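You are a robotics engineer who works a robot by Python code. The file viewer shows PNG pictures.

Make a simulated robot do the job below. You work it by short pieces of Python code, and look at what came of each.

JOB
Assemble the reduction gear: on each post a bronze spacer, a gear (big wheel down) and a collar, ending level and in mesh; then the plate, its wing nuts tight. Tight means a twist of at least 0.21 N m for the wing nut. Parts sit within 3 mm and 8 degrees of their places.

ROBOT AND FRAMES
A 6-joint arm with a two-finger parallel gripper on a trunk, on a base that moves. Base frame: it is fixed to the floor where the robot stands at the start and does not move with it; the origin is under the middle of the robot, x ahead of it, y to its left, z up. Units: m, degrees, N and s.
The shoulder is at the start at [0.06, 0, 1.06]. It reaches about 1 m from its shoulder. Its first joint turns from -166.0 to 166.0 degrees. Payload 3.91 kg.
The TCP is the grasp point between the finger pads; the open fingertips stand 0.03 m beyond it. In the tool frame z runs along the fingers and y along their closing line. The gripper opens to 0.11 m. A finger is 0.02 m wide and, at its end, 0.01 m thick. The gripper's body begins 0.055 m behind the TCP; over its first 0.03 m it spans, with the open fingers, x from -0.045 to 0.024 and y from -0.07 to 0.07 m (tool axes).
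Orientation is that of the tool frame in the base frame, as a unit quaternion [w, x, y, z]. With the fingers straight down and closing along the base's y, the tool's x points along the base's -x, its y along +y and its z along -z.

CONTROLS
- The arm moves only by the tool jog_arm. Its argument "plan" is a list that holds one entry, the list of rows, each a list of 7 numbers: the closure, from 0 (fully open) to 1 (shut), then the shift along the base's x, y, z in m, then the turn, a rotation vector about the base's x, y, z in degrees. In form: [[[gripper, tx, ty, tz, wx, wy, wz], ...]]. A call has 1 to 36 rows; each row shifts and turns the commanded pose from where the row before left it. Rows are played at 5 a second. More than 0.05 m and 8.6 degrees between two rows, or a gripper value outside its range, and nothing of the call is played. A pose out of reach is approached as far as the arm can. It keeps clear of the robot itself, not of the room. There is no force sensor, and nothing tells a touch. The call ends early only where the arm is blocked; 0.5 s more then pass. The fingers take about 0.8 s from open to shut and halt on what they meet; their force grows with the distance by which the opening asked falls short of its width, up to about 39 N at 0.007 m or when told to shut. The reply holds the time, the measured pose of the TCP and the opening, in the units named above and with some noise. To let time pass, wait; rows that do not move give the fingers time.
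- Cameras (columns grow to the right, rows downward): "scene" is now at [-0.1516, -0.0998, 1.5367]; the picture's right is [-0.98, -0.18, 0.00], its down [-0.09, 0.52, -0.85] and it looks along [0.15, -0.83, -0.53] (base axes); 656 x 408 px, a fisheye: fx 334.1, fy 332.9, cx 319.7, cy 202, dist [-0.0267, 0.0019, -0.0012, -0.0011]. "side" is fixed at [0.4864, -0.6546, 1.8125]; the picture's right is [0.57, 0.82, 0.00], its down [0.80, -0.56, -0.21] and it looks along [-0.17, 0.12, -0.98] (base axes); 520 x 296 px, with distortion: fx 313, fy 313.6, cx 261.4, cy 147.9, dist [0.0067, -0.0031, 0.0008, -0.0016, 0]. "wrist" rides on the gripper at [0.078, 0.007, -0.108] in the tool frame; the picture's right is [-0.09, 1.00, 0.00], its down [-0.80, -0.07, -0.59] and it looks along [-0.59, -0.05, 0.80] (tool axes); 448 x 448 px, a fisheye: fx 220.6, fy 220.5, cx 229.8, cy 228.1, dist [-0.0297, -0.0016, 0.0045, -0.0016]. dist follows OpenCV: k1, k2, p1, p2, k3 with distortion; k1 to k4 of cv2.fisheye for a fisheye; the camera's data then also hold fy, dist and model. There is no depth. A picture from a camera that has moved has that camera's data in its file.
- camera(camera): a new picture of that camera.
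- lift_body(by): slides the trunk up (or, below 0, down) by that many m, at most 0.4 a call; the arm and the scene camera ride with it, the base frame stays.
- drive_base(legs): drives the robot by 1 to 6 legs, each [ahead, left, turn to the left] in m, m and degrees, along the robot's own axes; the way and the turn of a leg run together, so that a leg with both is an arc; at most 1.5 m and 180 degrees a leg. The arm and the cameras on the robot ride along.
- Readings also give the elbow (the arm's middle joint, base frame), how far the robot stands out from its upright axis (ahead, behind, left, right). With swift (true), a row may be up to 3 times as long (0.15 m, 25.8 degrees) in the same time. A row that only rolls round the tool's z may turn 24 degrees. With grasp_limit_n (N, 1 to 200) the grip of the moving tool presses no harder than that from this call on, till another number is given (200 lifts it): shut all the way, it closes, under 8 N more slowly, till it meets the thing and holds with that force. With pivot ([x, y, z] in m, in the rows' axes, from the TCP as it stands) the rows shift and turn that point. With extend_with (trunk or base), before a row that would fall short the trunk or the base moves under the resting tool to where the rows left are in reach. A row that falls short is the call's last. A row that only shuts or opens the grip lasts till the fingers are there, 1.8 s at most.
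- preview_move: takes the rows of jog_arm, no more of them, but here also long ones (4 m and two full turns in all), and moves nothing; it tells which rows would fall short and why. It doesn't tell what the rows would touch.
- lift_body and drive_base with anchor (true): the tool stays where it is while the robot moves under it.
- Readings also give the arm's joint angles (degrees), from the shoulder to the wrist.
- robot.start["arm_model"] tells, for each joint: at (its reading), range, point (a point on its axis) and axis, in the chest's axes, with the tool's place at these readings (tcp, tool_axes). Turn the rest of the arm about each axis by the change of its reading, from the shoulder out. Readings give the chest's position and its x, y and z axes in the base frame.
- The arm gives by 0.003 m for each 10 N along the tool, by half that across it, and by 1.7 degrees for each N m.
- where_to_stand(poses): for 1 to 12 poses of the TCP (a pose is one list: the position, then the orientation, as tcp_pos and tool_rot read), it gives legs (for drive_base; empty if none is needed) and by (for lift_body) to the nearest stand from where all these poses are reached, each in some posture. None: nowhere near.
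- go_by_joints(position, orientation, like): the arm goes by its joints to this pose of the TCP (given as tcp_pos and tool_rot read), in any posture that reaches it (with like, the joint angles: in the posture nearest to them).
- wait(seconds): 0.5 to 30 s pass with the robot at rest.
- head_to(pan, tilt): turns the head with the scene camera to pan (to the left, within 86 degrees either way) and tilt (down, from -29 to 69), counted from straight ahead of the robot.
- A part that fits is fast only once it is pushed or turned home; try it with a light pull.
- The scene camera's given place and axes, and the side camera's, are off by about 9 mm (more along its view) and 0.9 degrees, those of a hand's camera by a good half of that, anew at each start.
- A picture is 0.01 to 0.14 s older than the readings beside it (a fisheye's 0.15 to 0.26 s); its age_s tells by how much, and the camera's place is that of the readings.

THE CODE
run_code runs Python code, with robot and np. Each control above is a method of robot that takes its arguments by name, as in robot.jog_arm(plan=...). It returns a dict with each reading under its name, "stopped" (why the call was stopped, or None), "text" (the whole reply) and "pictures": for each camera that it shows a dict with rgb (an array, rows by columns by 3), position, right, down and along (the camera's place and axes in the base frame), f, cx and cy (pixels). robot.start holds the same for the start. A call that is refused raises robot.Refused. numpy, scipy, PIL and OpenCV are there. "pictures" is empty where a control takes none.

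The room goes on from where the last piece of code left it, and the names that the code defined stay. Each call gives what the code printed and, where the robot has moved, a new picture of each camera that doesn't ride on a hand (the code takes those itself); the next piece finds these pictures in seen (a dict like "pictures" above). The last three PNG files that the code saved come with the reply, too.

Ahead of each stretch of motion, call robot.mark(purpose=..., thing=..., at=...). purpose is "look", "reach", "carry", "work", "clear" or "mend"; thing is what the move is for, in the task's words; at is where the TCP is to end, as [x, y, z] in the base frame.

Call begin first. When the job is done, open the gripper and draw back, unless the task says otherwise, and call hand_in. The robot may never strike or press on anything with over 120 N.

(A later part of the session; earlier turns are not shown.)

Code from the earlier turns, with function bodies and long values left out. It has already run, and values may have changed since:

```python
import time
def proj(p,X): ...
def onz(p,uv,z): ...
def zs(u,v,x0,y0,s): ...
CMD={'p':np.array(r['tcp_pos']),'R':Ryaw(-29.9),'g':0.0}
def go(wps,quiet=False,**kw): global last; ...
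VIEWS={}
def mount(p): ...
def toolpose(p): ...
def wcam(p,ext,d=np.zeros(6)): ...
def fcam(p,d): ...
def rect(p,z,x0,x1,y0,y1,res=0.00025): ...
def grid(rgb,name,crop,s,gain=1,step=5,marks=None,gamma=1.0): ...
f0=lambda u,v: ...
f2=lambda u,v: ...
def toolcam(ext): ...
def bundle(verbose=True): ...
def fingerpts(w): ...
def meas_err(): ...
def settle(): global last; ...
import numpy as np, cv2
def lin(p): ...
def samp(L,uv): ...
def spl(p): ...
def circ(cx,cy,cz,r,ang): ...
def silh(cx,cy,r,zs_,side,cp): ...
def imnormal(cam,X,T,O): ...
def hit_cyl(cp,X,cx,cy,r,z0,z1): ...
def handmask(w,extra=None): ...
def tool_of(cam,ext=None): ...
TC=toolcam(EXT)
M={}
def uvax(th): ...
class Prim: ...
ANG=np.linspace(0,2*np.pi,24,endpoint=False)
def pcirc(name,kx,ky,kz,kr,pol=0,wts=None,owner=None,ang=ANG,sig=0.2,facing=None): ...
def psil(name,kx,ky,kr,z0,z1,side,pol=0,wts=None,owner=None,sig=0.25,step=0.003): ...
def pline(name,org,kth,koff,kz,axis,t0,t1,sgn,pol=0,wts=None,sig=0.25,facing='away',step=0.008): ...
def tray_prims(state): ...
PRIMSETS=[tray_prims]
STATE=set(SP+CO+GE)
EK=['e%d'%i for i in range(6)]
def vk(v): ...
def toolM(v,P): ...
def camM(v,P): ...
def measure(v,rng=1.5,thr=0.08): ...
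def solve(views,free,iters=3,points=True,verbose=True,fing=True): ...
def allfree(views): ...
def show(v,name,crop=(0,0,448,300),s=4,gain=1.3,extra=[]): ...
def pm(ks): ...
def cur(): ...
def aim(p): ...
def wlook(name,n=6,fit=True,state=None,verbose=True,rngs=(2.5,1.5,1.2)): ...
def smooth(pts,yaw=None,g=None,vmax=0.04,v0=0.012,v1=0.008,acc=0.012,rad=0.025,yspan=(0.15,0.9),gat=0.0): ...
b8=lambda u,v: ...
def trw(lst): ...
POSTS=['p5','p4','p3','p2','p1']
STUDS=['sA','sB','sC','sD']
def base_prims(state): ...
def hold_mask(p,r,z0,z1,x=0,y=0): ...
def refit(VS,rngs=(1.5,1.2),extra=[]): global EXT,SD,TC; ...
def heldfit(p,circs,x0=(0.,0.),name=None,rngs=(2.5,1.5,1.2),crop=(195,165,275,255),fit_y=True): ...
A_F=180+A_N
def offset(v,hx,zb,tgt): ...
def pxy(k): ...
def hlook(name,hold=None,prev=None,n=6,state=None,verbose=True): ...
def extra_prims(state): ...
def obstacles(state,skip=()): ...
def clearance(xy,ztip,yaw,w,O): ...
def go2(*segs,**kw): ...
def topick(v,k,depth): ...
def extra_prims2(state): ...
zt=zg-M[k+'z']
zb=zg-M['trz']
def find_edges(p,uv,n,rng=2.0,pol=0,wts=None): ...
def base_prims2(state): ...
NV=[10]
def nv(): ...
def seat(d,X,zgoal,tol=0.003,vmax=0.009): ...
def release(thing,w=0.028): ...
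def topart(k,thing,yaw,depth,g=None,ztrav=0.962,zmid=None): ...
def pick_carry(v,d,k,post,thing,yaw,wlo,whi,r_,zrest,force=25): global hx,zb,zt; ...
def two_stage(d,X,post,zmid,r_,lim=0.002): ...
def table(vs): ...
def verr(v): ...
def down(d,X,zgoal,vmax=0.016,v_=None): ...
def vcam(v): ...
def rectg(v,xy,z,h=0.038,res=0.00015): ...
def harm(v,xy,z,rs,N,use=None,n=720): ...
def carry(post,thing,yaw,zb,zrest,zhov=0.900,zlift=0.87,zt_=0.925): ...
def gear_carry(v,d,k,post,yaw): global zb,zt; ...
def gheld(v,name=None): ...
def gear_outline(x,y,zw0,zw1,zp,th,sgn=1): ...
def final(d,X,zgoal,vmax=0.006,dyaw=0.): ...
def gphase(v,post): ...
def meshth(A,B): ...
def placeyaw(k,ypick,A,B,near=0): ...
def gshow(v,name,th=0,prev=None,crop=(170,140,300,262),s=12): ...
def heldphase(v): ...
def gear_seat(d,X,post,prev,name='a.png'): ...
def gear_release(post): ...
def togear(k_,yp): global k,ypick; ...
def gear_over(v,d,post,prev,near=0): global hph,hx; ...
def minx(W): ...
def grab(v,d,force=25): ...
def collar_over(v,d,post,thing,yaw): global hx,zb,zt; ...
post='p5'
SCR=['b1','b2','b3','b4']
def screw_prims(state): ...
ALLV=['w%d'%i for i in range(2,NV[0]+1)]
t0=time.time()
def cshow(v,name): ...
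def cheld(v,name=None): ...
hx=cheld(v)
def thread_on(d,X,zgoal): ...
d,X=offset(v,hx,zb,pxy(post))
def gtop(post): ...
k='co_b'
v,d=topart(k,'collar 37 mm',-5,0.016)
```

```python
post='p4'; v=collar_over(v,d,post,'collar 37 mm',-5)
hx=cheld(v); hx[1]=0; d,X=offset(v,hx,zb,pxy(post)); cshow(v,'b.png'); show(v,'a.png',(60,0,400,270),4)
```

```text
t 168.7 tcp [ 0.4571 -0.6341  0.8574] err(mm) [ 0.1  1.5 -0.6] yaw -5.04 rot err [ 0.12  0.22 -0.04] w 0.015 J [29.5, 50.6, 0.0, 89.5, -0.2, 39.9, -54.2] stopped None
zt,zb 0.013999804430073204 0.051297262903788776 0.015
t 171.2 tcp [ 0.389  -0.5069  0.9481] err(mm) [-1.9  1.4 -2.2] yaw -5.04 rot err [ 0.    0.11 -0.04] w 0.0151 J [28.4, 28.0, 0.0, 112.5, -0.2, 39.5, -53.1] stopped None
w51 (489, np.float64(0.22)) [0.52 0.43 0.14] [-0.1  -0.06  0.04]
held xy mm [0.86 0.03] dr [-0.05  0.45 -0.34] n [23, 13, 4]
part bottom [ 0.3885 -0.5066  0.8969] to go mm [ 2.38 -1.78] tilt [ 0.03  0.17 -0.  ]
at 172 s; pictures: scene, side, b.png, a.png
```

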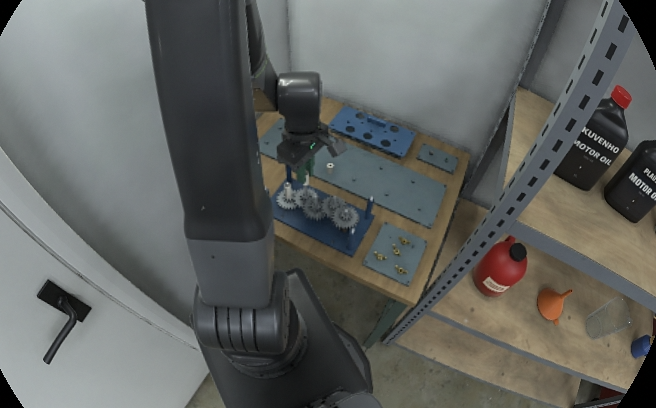

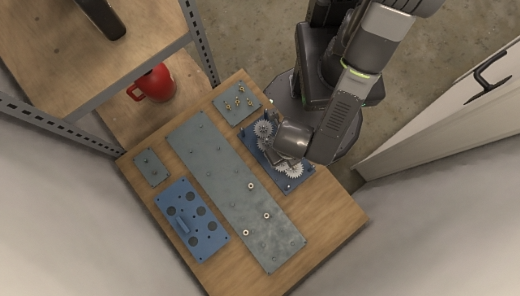

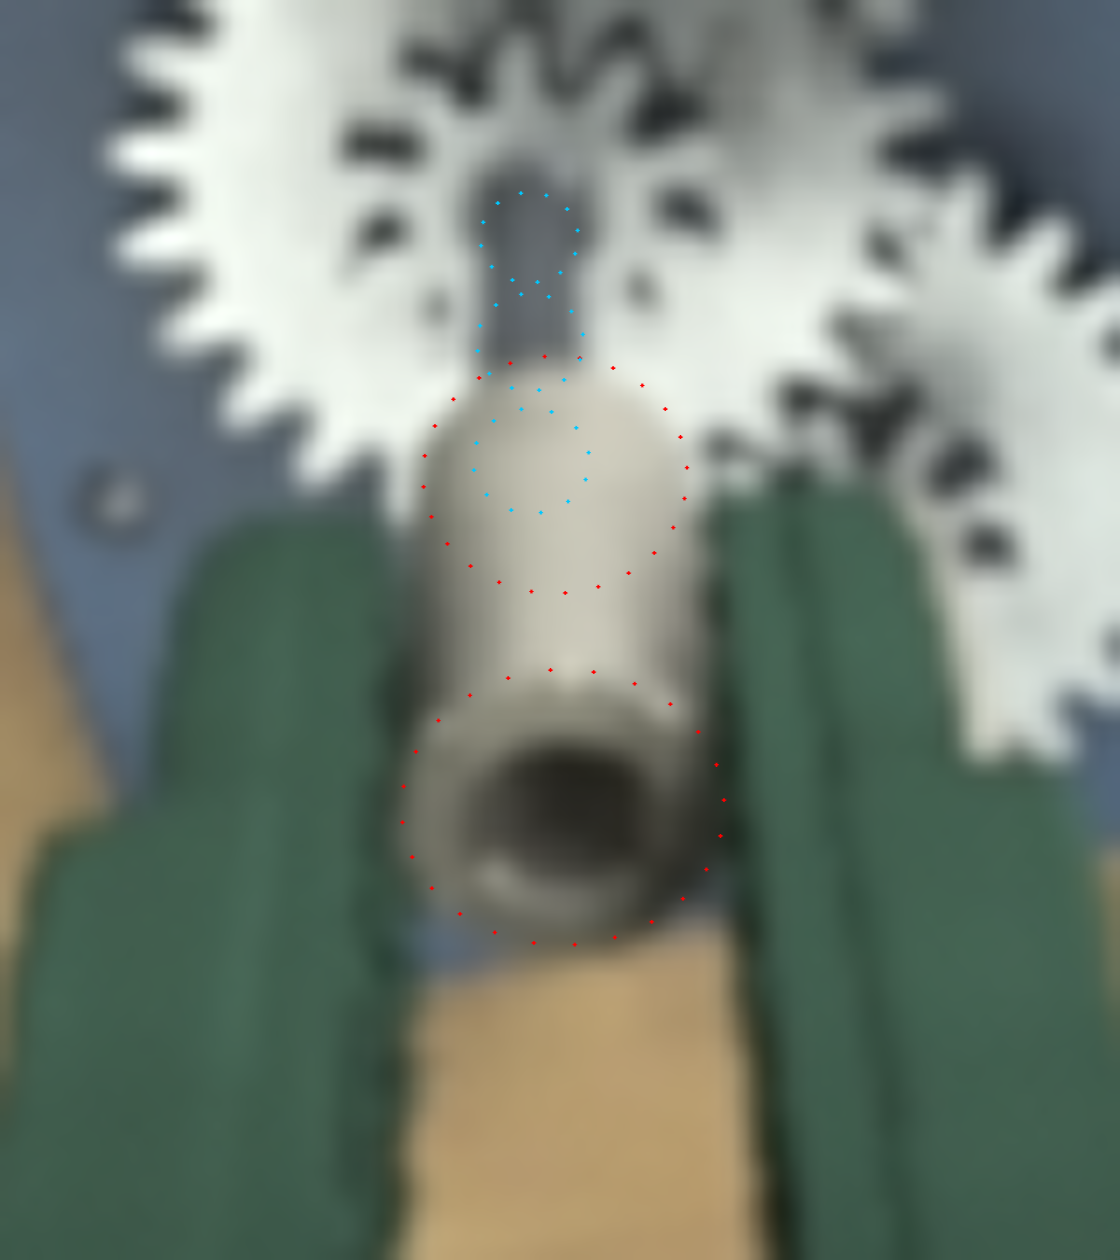

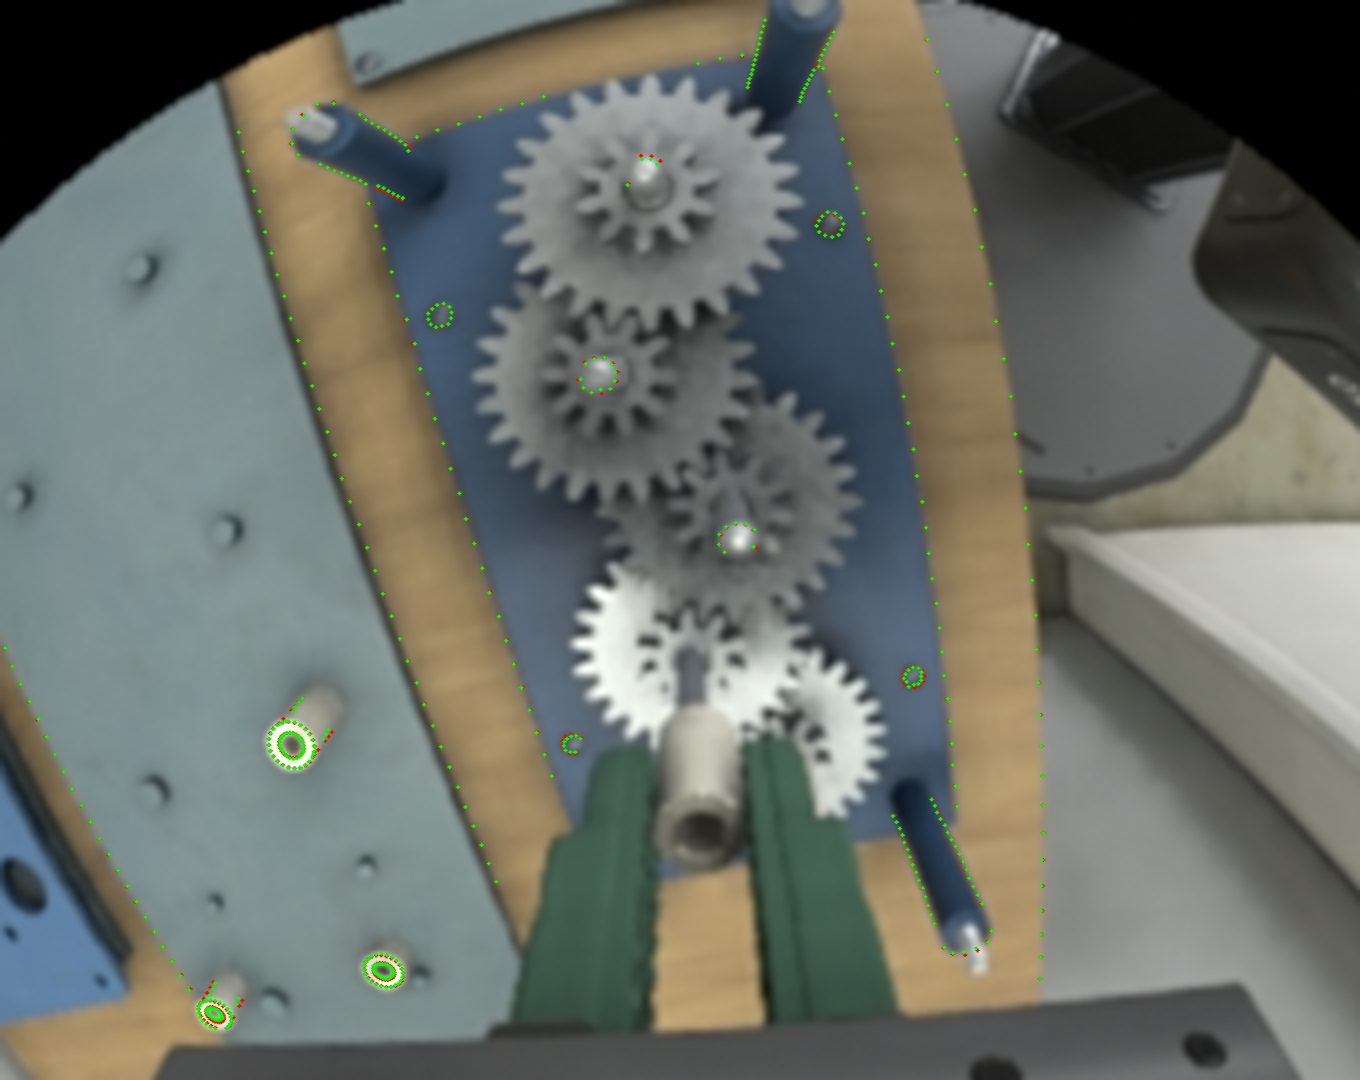

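```python
def collar_seat(d,X,post,thing,check=True):
    if check:
        thread_on(d,X,0.882); settle()
        v=nv(); hlook(v,(0.0085,zt-.001,zb+.001)); h2=cheld(v); d,X=offset(v,hx,zb,pxy(post))
        assert np.linalg.norm(d)<0.0018 and X[2]<0.8845 and abs(h2[0]-hx[0])<0.001
        seat(d,X,gtop(post)+0.0005,vmax=0.012)
    else:
        r=thread_on(d,X,gtop(post)+0.0005); assert r['stopped'] is None and meas_err()[2]<0.003
    release(thing,0.027); STATE.add('C'+post)
    v=nv(); hlook(v); cshow(v,'b.png')
collar_seat(d,X,post,'collar 37 mm')
k='co_a'; v,d=topart(k,'collar 28 mm',-5,0.014); show(v,'a.png',(0,0,448,300),3)
```

```text
t 173.1 tcp [ 0.3912 -0.5083  0.9343] err(mm) [-1.7  1.4 -0.6] yaw -5.04 rot err [ 0.12  0.22 -0.04] w 0.0151 J [28.2, 30.3, 0.0, 112.6, -0.2, 37.3, -52.9] stopped None
w52 (446, np.float64(0.19)) [ 0.88 -0.32  0.14] [ 0.04 -0.04  0.04]
held xy mm [ 0.82 -0.19] dr [-0.03  0.41 -0.59] n [24, 15, 4]
part bottom [ 0.3911 -0.5084  0.8833] to go mm [-0.18  0.05] tilt [ 0.05  0.19 -0.  ]
t 174.9 tcp [ 0.392  -0.5067  0.8973] err(mm) [-0.4  2.5 -0.4] yaw -5.04 rot err [ 0.    0.11 -0.04] w 0.0151 J [28.2, 35.6, 0.0, 113.9, -0.3, 30.5, -52.9] stopped None
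t 175.7 tcp [ 0.3902 -0.5077  0.897 ] err(mm) [-2.2  1.5 -0.7] yaw -5.04 rot err [ 0.    0.11 -0.04] w 0.0268 J [28.3, 35.7, 0.0, 114.0, -0.2, 30.3, -53.0] stopped None
w53 (300, np.float64(0.16)) [ 0.47  0.76 -0.04] [-0.04  0.01  0.05]
t 178.0 tcp [ 0.3945 -0.6291  0.8746] err(mm) [-0.4  1.3  0.5] yaw -5.04 rot err [ 0.    0.11 -0.04] w 0.0268 J [35.9, 46.6, 0.0, 94.2, -0.2, 39.2, -60.6] stopped None
w54 (206, np.float64(0.25)) [-0.55 -0.45  0.35] [0.07 0.03 0.04]
tip [ 0.394  -0.6297  0.8451] to go mm [  0.93  -0.67 -23.9 ]
at 178 s; pictures: scene, side, b.png, a.png
```

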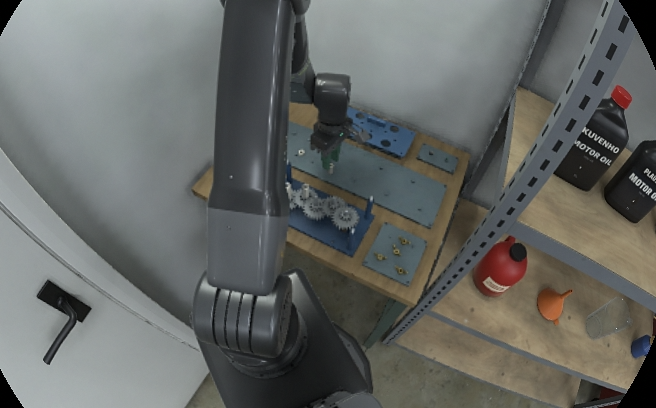

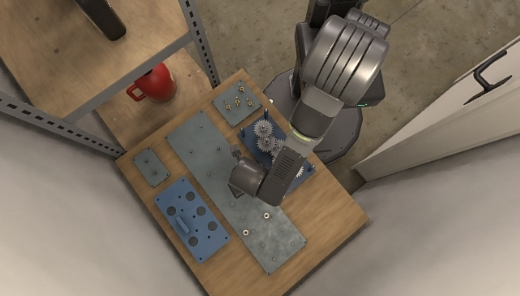

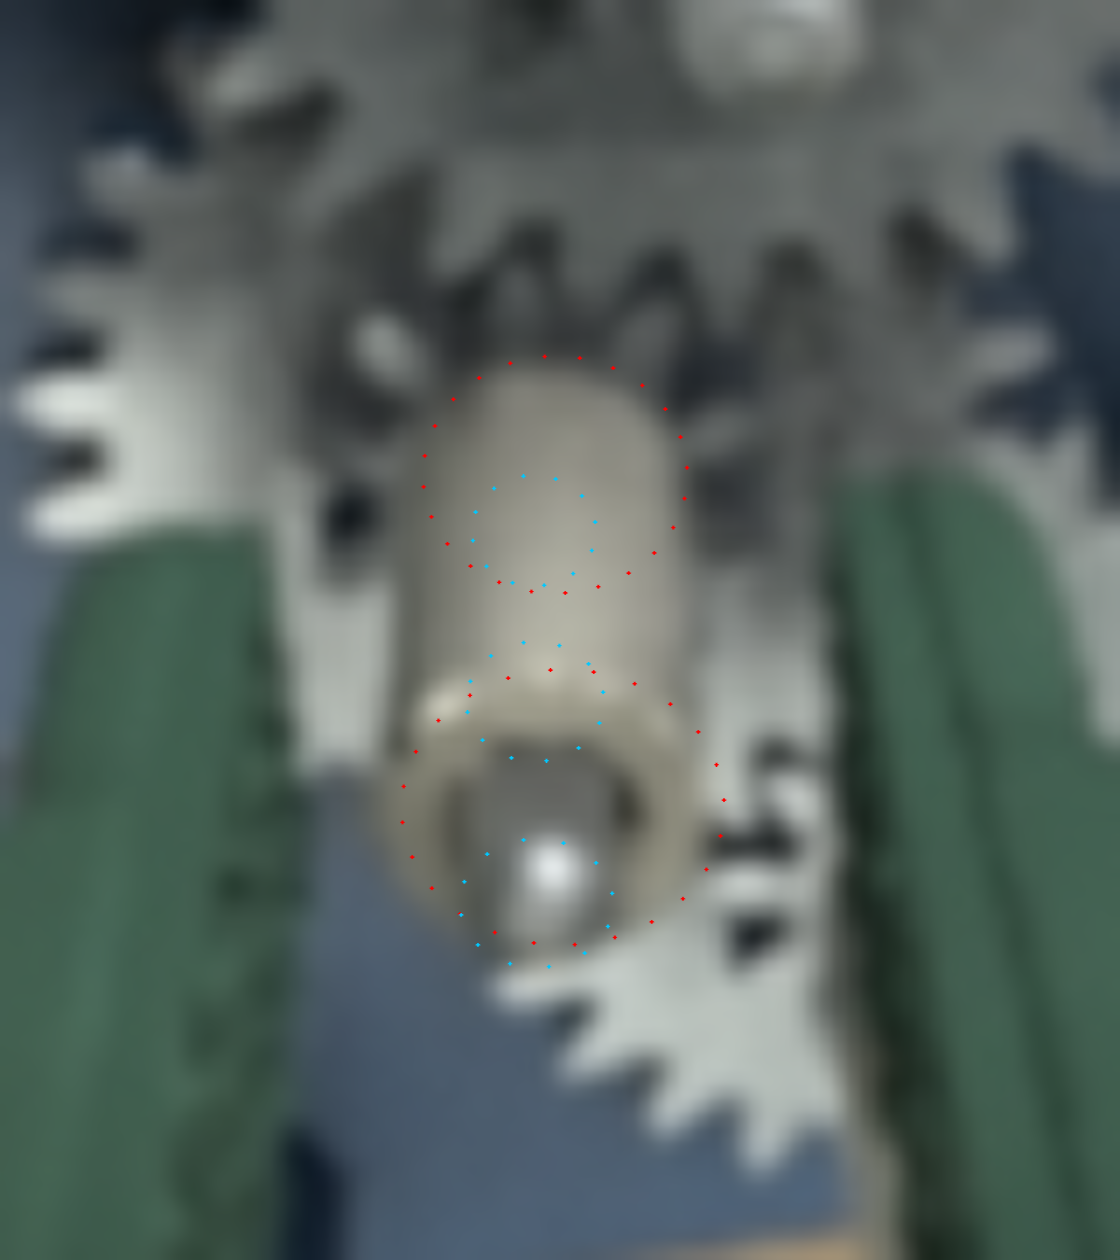

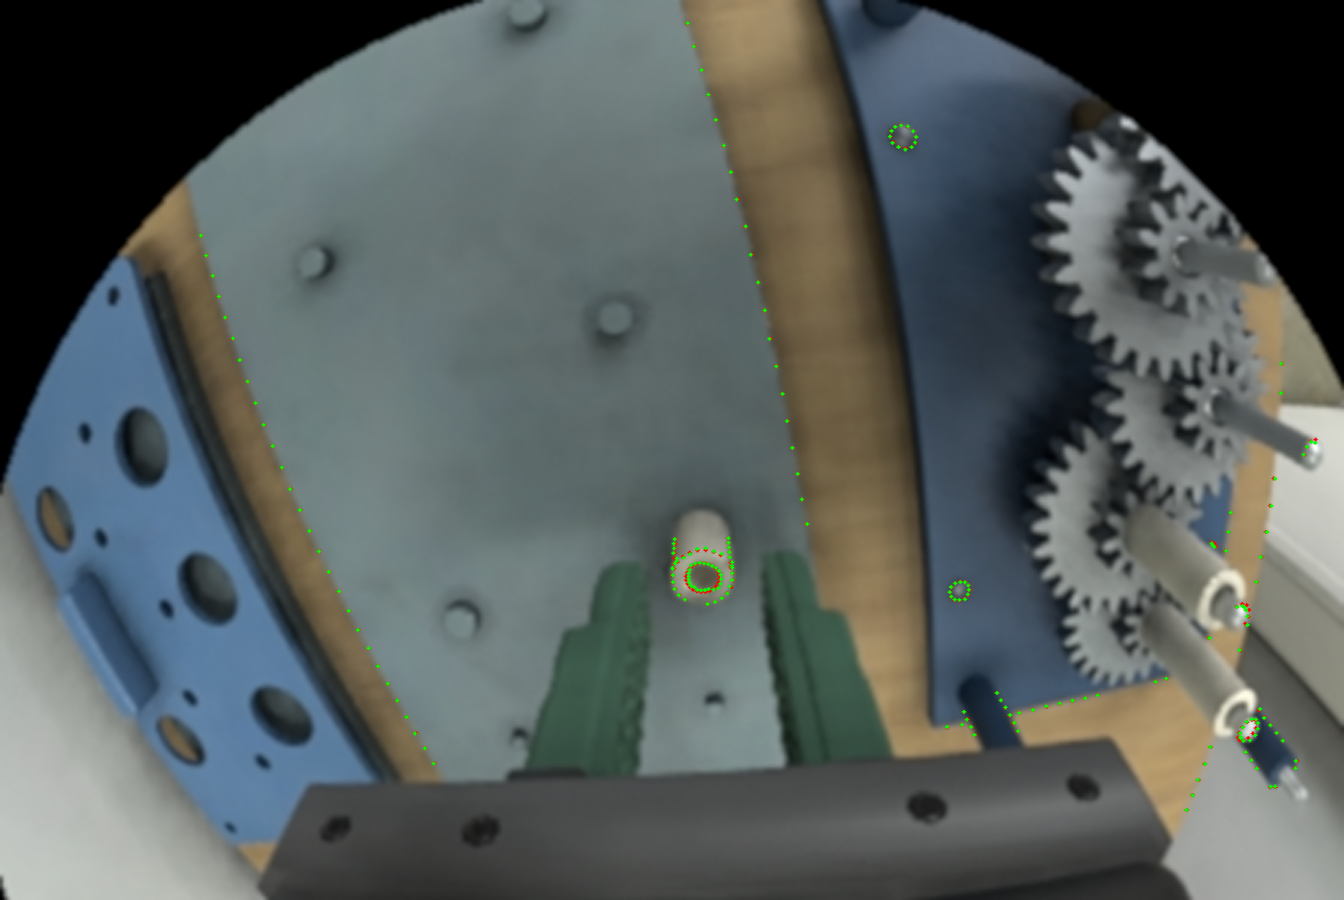

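```python
post='p3'; v=collar_over(v,d,post,'collar 28 mm',5)
hx=cheld(v); hx[1]=0; d,X=offset(v,hx,zb,pxy(post)); cshow(v,'b.png'); show(v,'a.png',(60,0,400,270),4)
YS=np.arange(-130,91,10); print(YS)
for k_,dep in (('co_d',0.011),('co_c',0.007)): print(k_,np.round([1e3*clearance(pxy(k_),M[k_+'z']-dep,y,0.026,obstacles(STATE,[k_])) for y in YS]))
```

```text
t 180.8 tcp [ 0.397  -0.6298  0.8508] err(mm) [1.4 1.1 0.3] yaw -5.04 rot err [ 0.35  0.1  -0.04] w 0.015 J [35.7, 49.8, 0.0, 94.0, -0.1, 36.5, -60.5] stopped None
zt,zb 0.015999875927927953 0.044236974314439625 0.015
t 183.8 tcp [ 0.3521 -0.4898  0.9438] err(mm) [0.6 2.7 0.6] yaw 4.81 rot err [-0.01  0.23 -0.19] w 0.015 J [32.6, 26.3, 0.0, 117.0, -0.3, 36.7, -67.0] stopped None
w55 (382, np.float64(0.23)) [ 0.18 -1.02  0.52] [-0.03 -0.    0.03]
held xy mm [ 0.24 -0.09] dr [0.01 0.31 0.2 ] n [23, 12, 6]
part bottom [ 0.352  -0.4909  0.9001] to go mm [-0.41 -1.59] tilt [-0.04  0.11  0.  ]
[-130 -120 -110 -100  -90  -80  -70  -60  -50  -40  -30  -20  -10    0   10   20   30   40   50   60   70   80   90]
co_d [ 8. 11.  9.  6.  4.  2.  2.  2.  2.  2.  2.  2.  2.  2.  2.  2.  2.  5.  8. 11.  9.  6.  4.]
co_c [ 9.  6.  4.  1. -1. -2. -3. -3. -3. -3. -3. -3. -2. -0.  2.  4.  7.  9.  9.  6.  4.  1. -1.]
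at 184 s; pictures: scene, side, b.png, a.png
```

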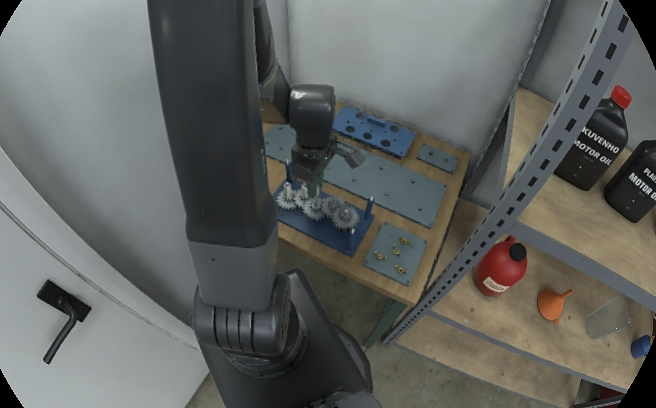

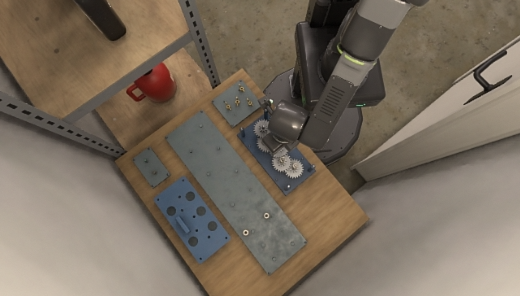

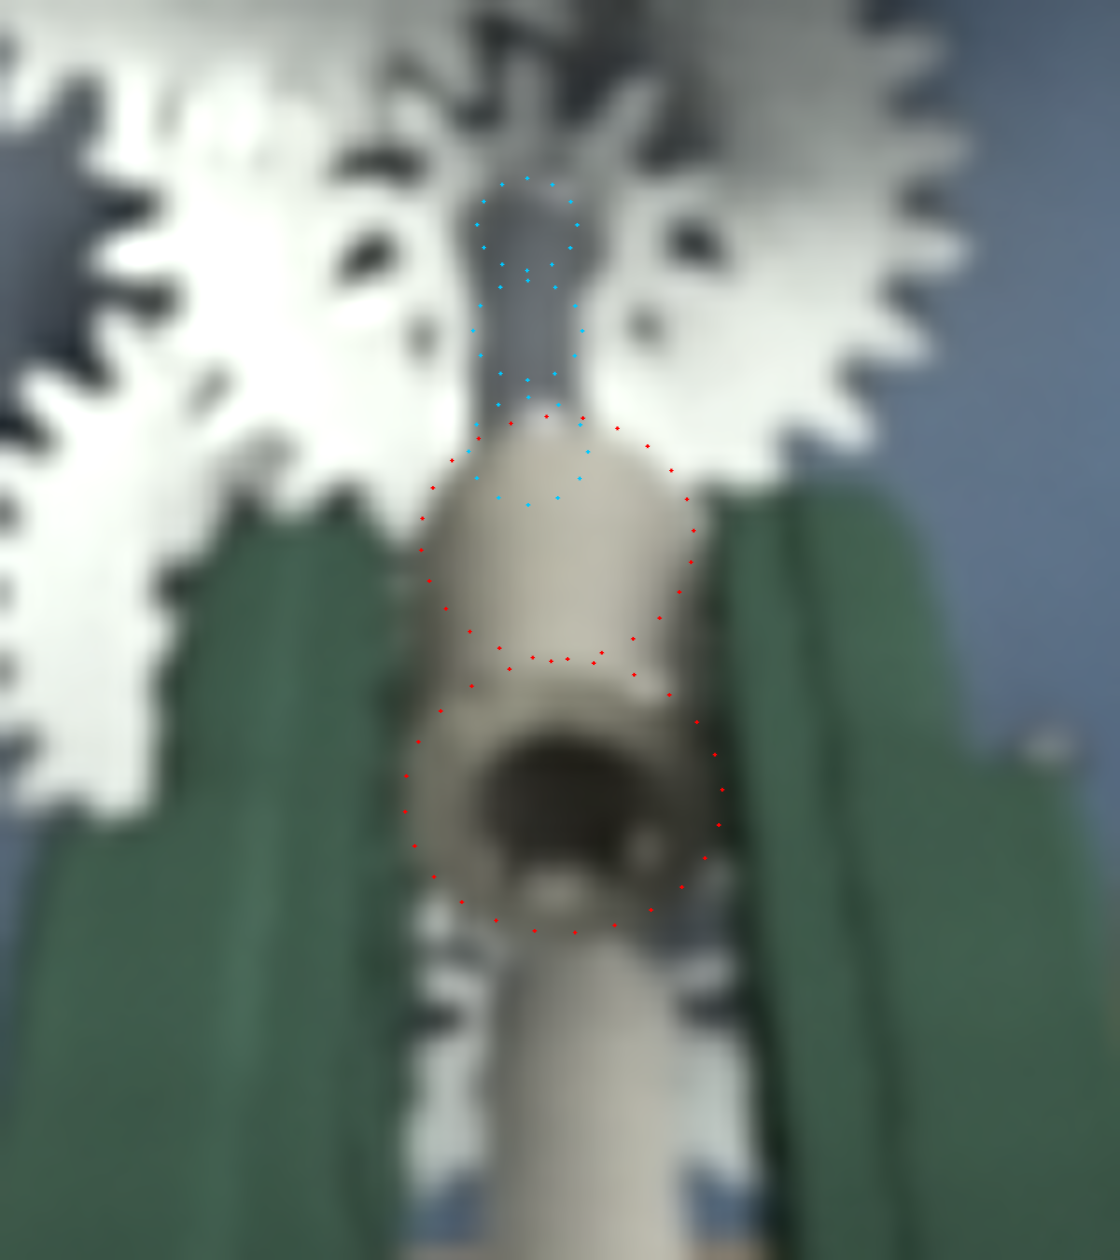

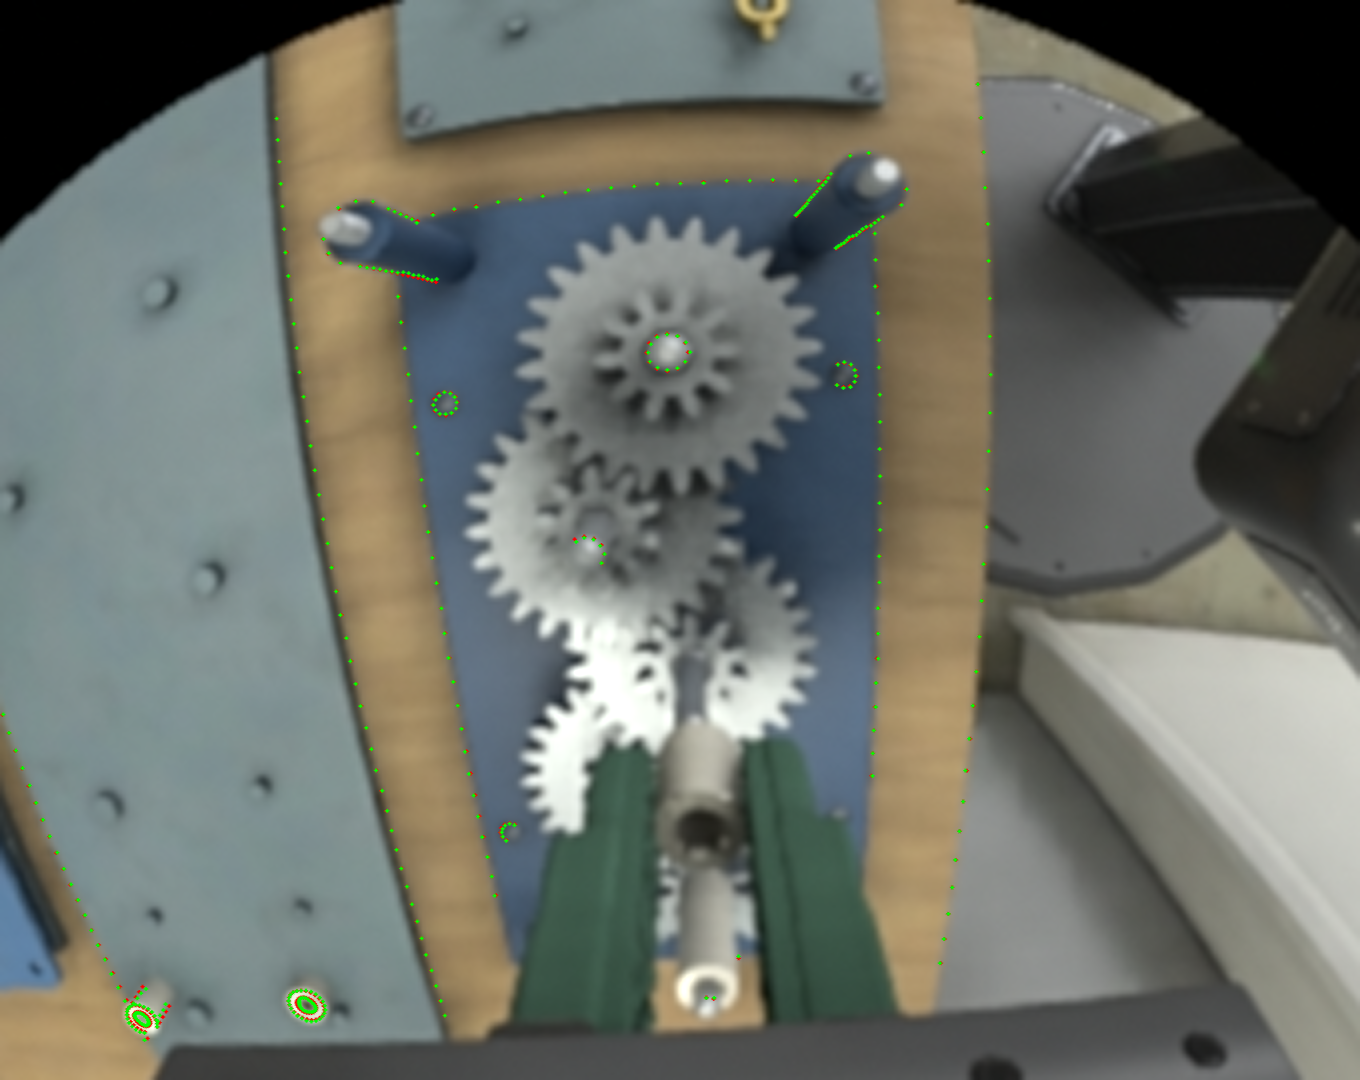

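```python
collar_seat(d,X,post,'collar 28 mm')
k='co_d'; v,d=topart(k,'collar 19 mm',55,0.012); show(v,'a.png',(0,0,448,300),4)
```

```text
t 185.7 tcp [ 0.3507 -0.4919  0.9244] err(mm) [-0.6  1.7 -1. ] yaw 4.81 rot err [-0.12  0.11 -0.19] w 0.015 J [32.9, 29.3, 0.0, 117.7, -0.2, 33.0, -67.4] stopped None
w56 (316, np.float64(0.23)) [ 0.54 -0.25  0.97] [ 0.02 -0.03  0.03]
held xy mm [ 0.1  -0.14] dr [ 0.03  0.36 -0.3 ] n [24, 14, 7]
part bottom [ 0.3509 -0.4921  0.881 ] to go mm [ 0.6  -0.32] tilt [-0.09  0.08  0.  ]
t 187.4 tcp [ 0.3522 -0.4919  0.9012] err(mm) [0.3 1.6 1.6] yaw 4.81 rot err [-0.12  0.11 -0.19] w 0.015 J [32.6, 33.4, 0.0, 118.5, -0.5, 28.1, -66.9] stopped None
t 188.1 tcp [ 0.3528 -0.4909  0.8992] err(mm) [ 0.9  2.6 -0.4] yaw 4.81 rot err [-0.01  0.23 -0.19] w 0.0269 J [32.5, 33.5, 0.0, 118.5, -0.5, 28.0, -66.8] stopped None
w57 (298, np.float64(0.19)) [-0.48 -0.22  0.52] [-0.03 -0.    0.01]
t 191.8 tcp [ 0.5028 -0.7206  0.8644] err(mm) [ 1.7  3.2 -1. ] yaw 54.87 rot err [ 0.1   0.05 -0.13] w 0.0269 J [29.9, 57.8, 0.0, 70.1, -0.1, 52.1, -114.6] stopped None
w58 (84, np.float64(0.32)) [ 0.1  -0.02 -0.33] [ 0.01 -0.   -0.01]
tip [ 0.5029 -0.7206  0.8341] to go mm [ -1.73  -3.22 -19.64]
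at 192 s; pictures: scene, side, b.png, a.png
```

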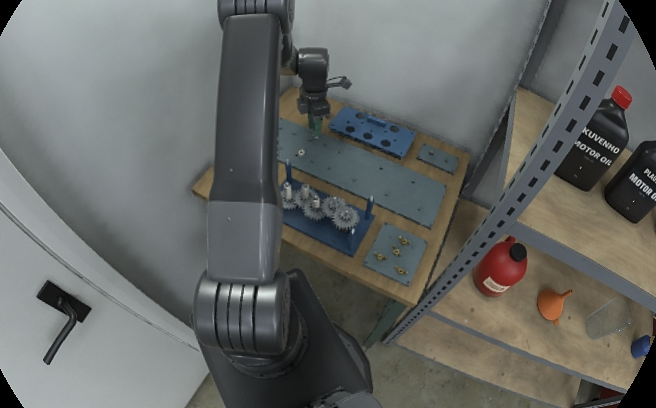

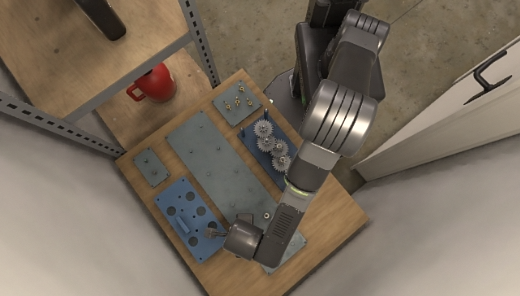

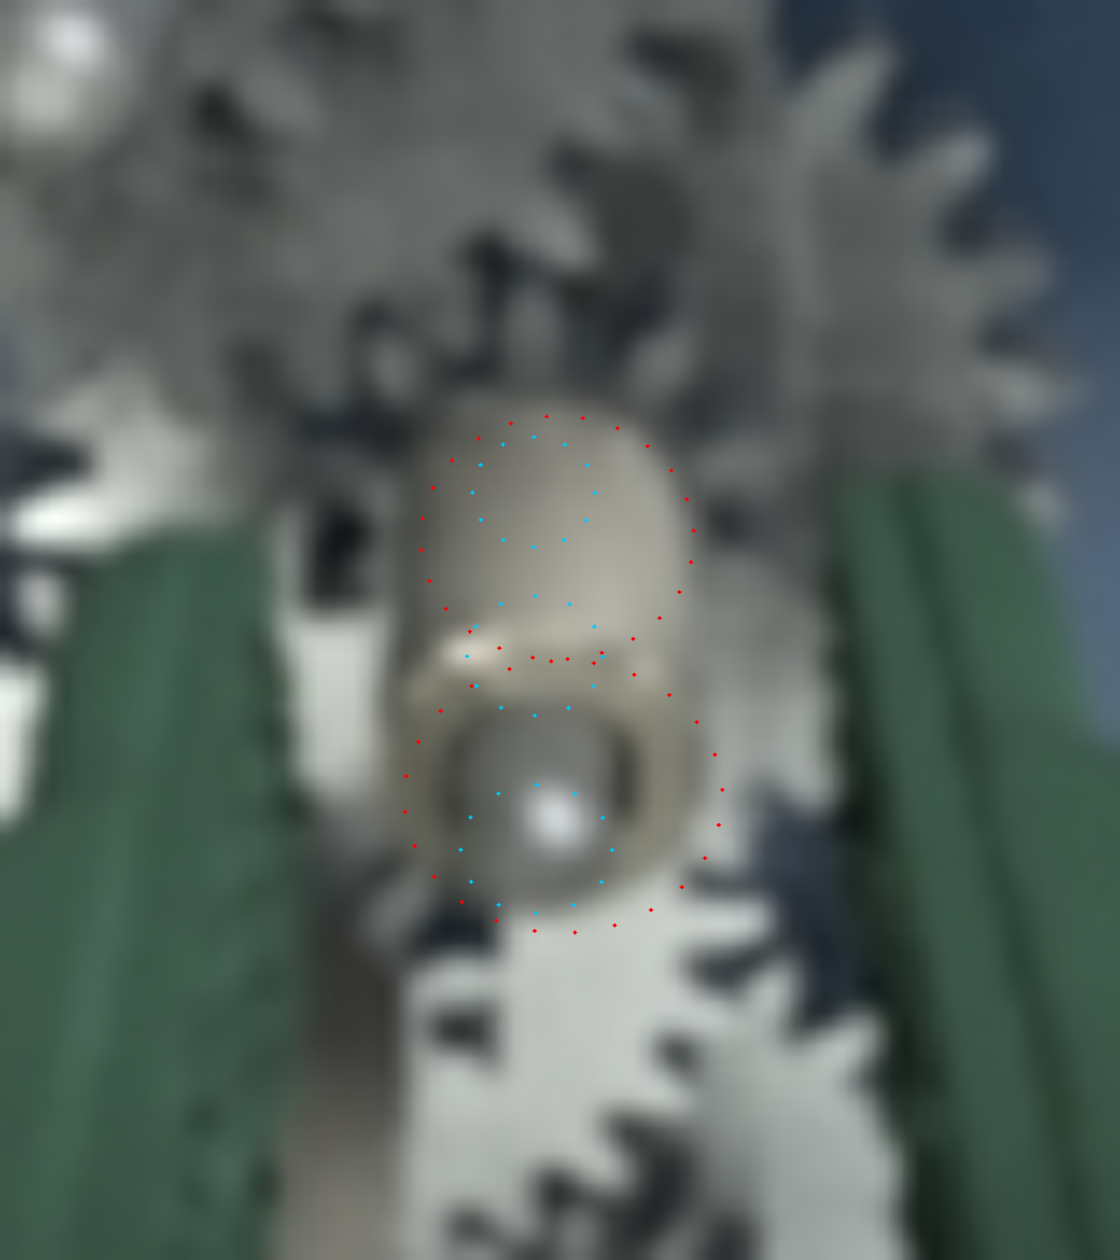

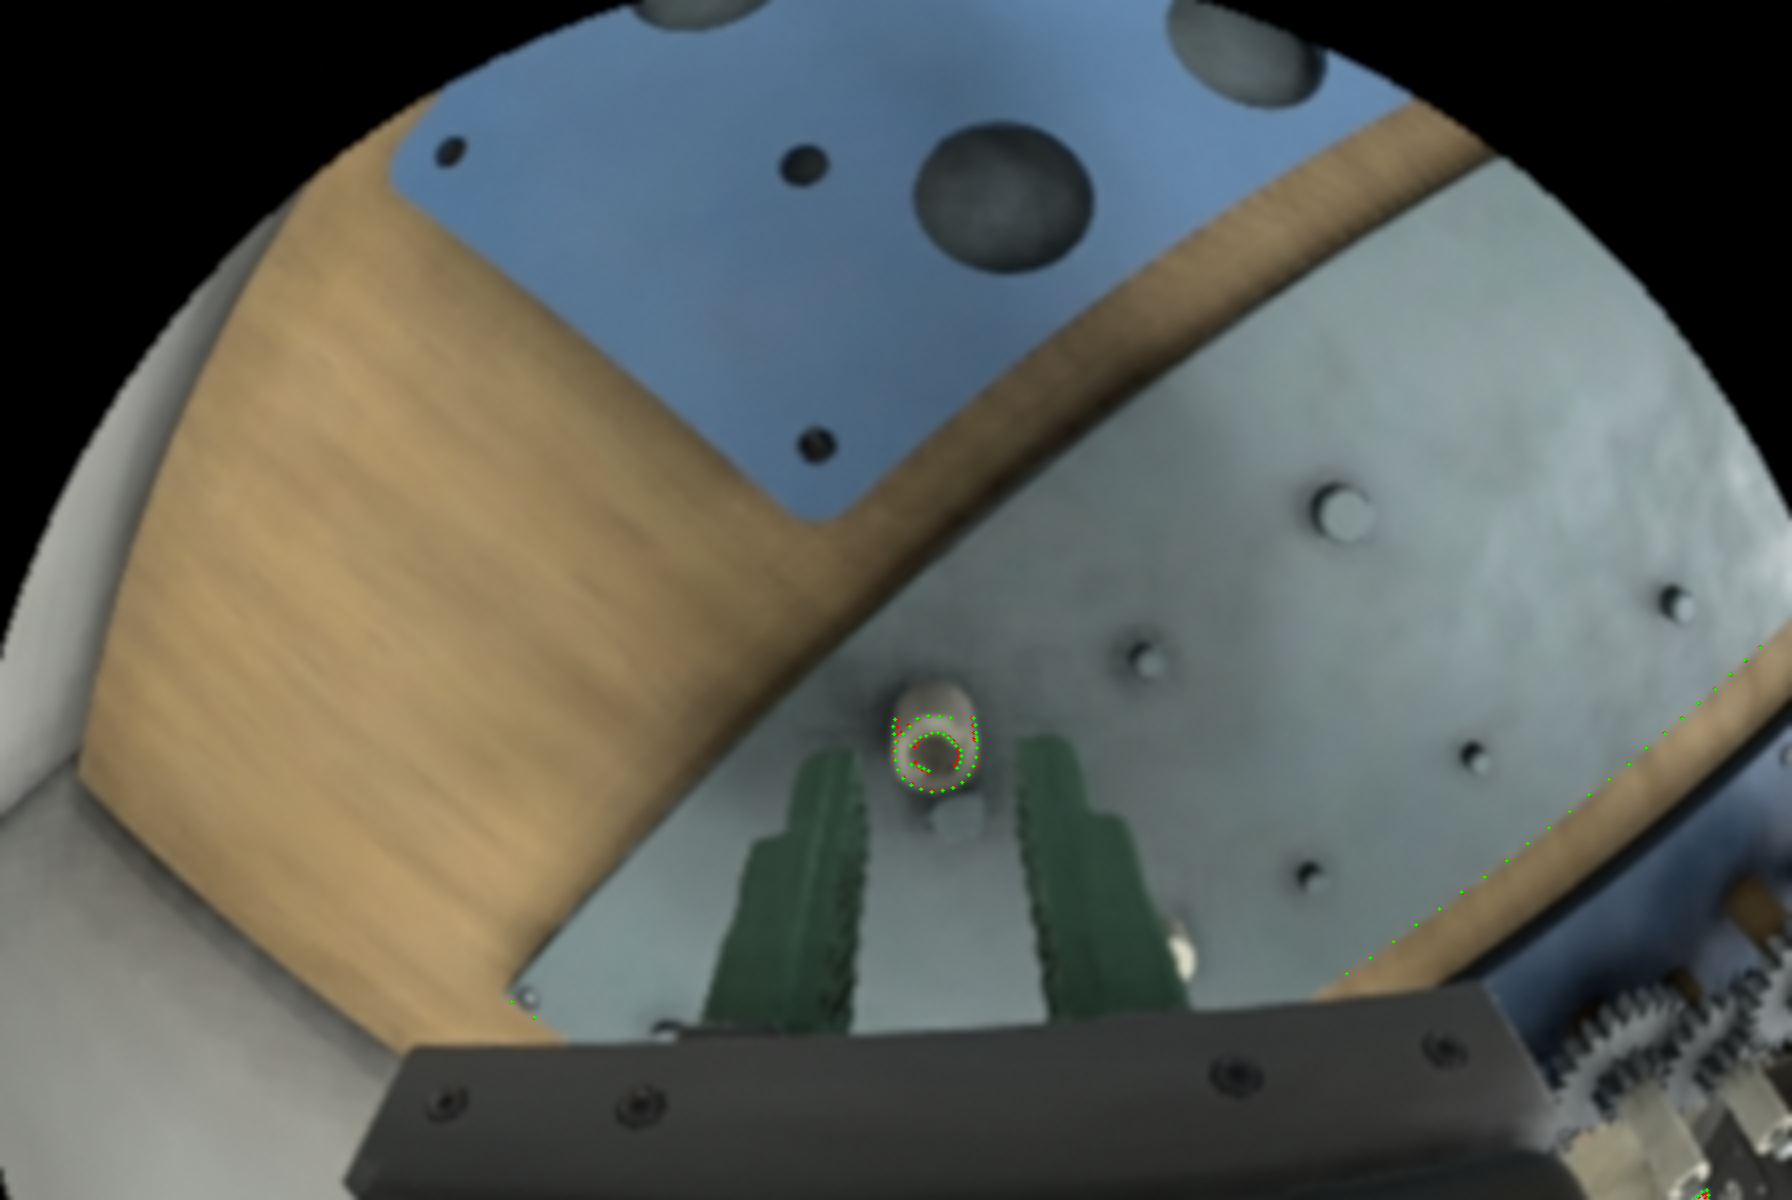

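```python
E=np.array([verr('w%d'%i) for i in range(3,NV[0]+1)]); print(np.round(E[:20].mean(0)*1e3,2),np.round(E[20:40].mean(0)*1e3,2),np.round(E[40:].mean(0)*1e3,2),np.round(E[20:].std(0)*1e3,2))
def rebias(bv):
    CMD['p']=CMD['p']+bv
    for w in VIEWS:
        if 'cmd' in VIEWS[w]: VIEWS[w]['cmd']=dict(VIEWS[w]['cmd'],p=VIEWS[w]['cmd']['p']+bv)
rebias(E[25:].mean(0))
post='p2'; v=collar_over(v,d,post,'collar 19 mm',0)
hx=cheld(v); hx[1]=0; d,X=offset(v,hx,zb,pxy(post)); cshow(v,'b.png'); show(v,'a.png',(60,0,400,270),4)
```

```text
[ 0.31  0.27 -0.48] [-0.15  1.37 -0.24] [-0.31  1.66 -0.1 ] [1.06 0.92 0.88]
t 194.5 tcp [ 0.4998 -0.7242  0.8454] err(mm) [ 0.1  0.8 -0. ] yaw 54.92 rot err [ 0.15  0.21 -0.08] w 0.0147 J [30.3, 60.0, 0.0, 69.2, -0.1, 51.0, -115.1] stopped None
zt,zb 0.01799993385570542 0.03752140689092576 0.0147
t 197.6 tcp [ 0.3143 -0.5108  0.9377] err(mm) [0.2 1.8 1.2] yaw 0.11 rot err [0.23 0.   0.11] w 0.0147 J [40.3, 28.2, 0.0, 115.2, 0.2, 36.8, -70.4] stopped None
w59 (238, np.float64(0.19)) [-0.13 -0.03  0.61] [ 0.   -0.08 -0.07]
held xy mm [-1.23 -0.06] dr [-0.12  0.12 -0.05] n [24, 15, 5]
part bottom [ 0.3156 -0.5108  0.9009] to go mm [-1.47 -1.79] tilt [ 0.23 -0.08  0.  ]
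at 198 s; pictures: scene, side, b.png, a.png
```

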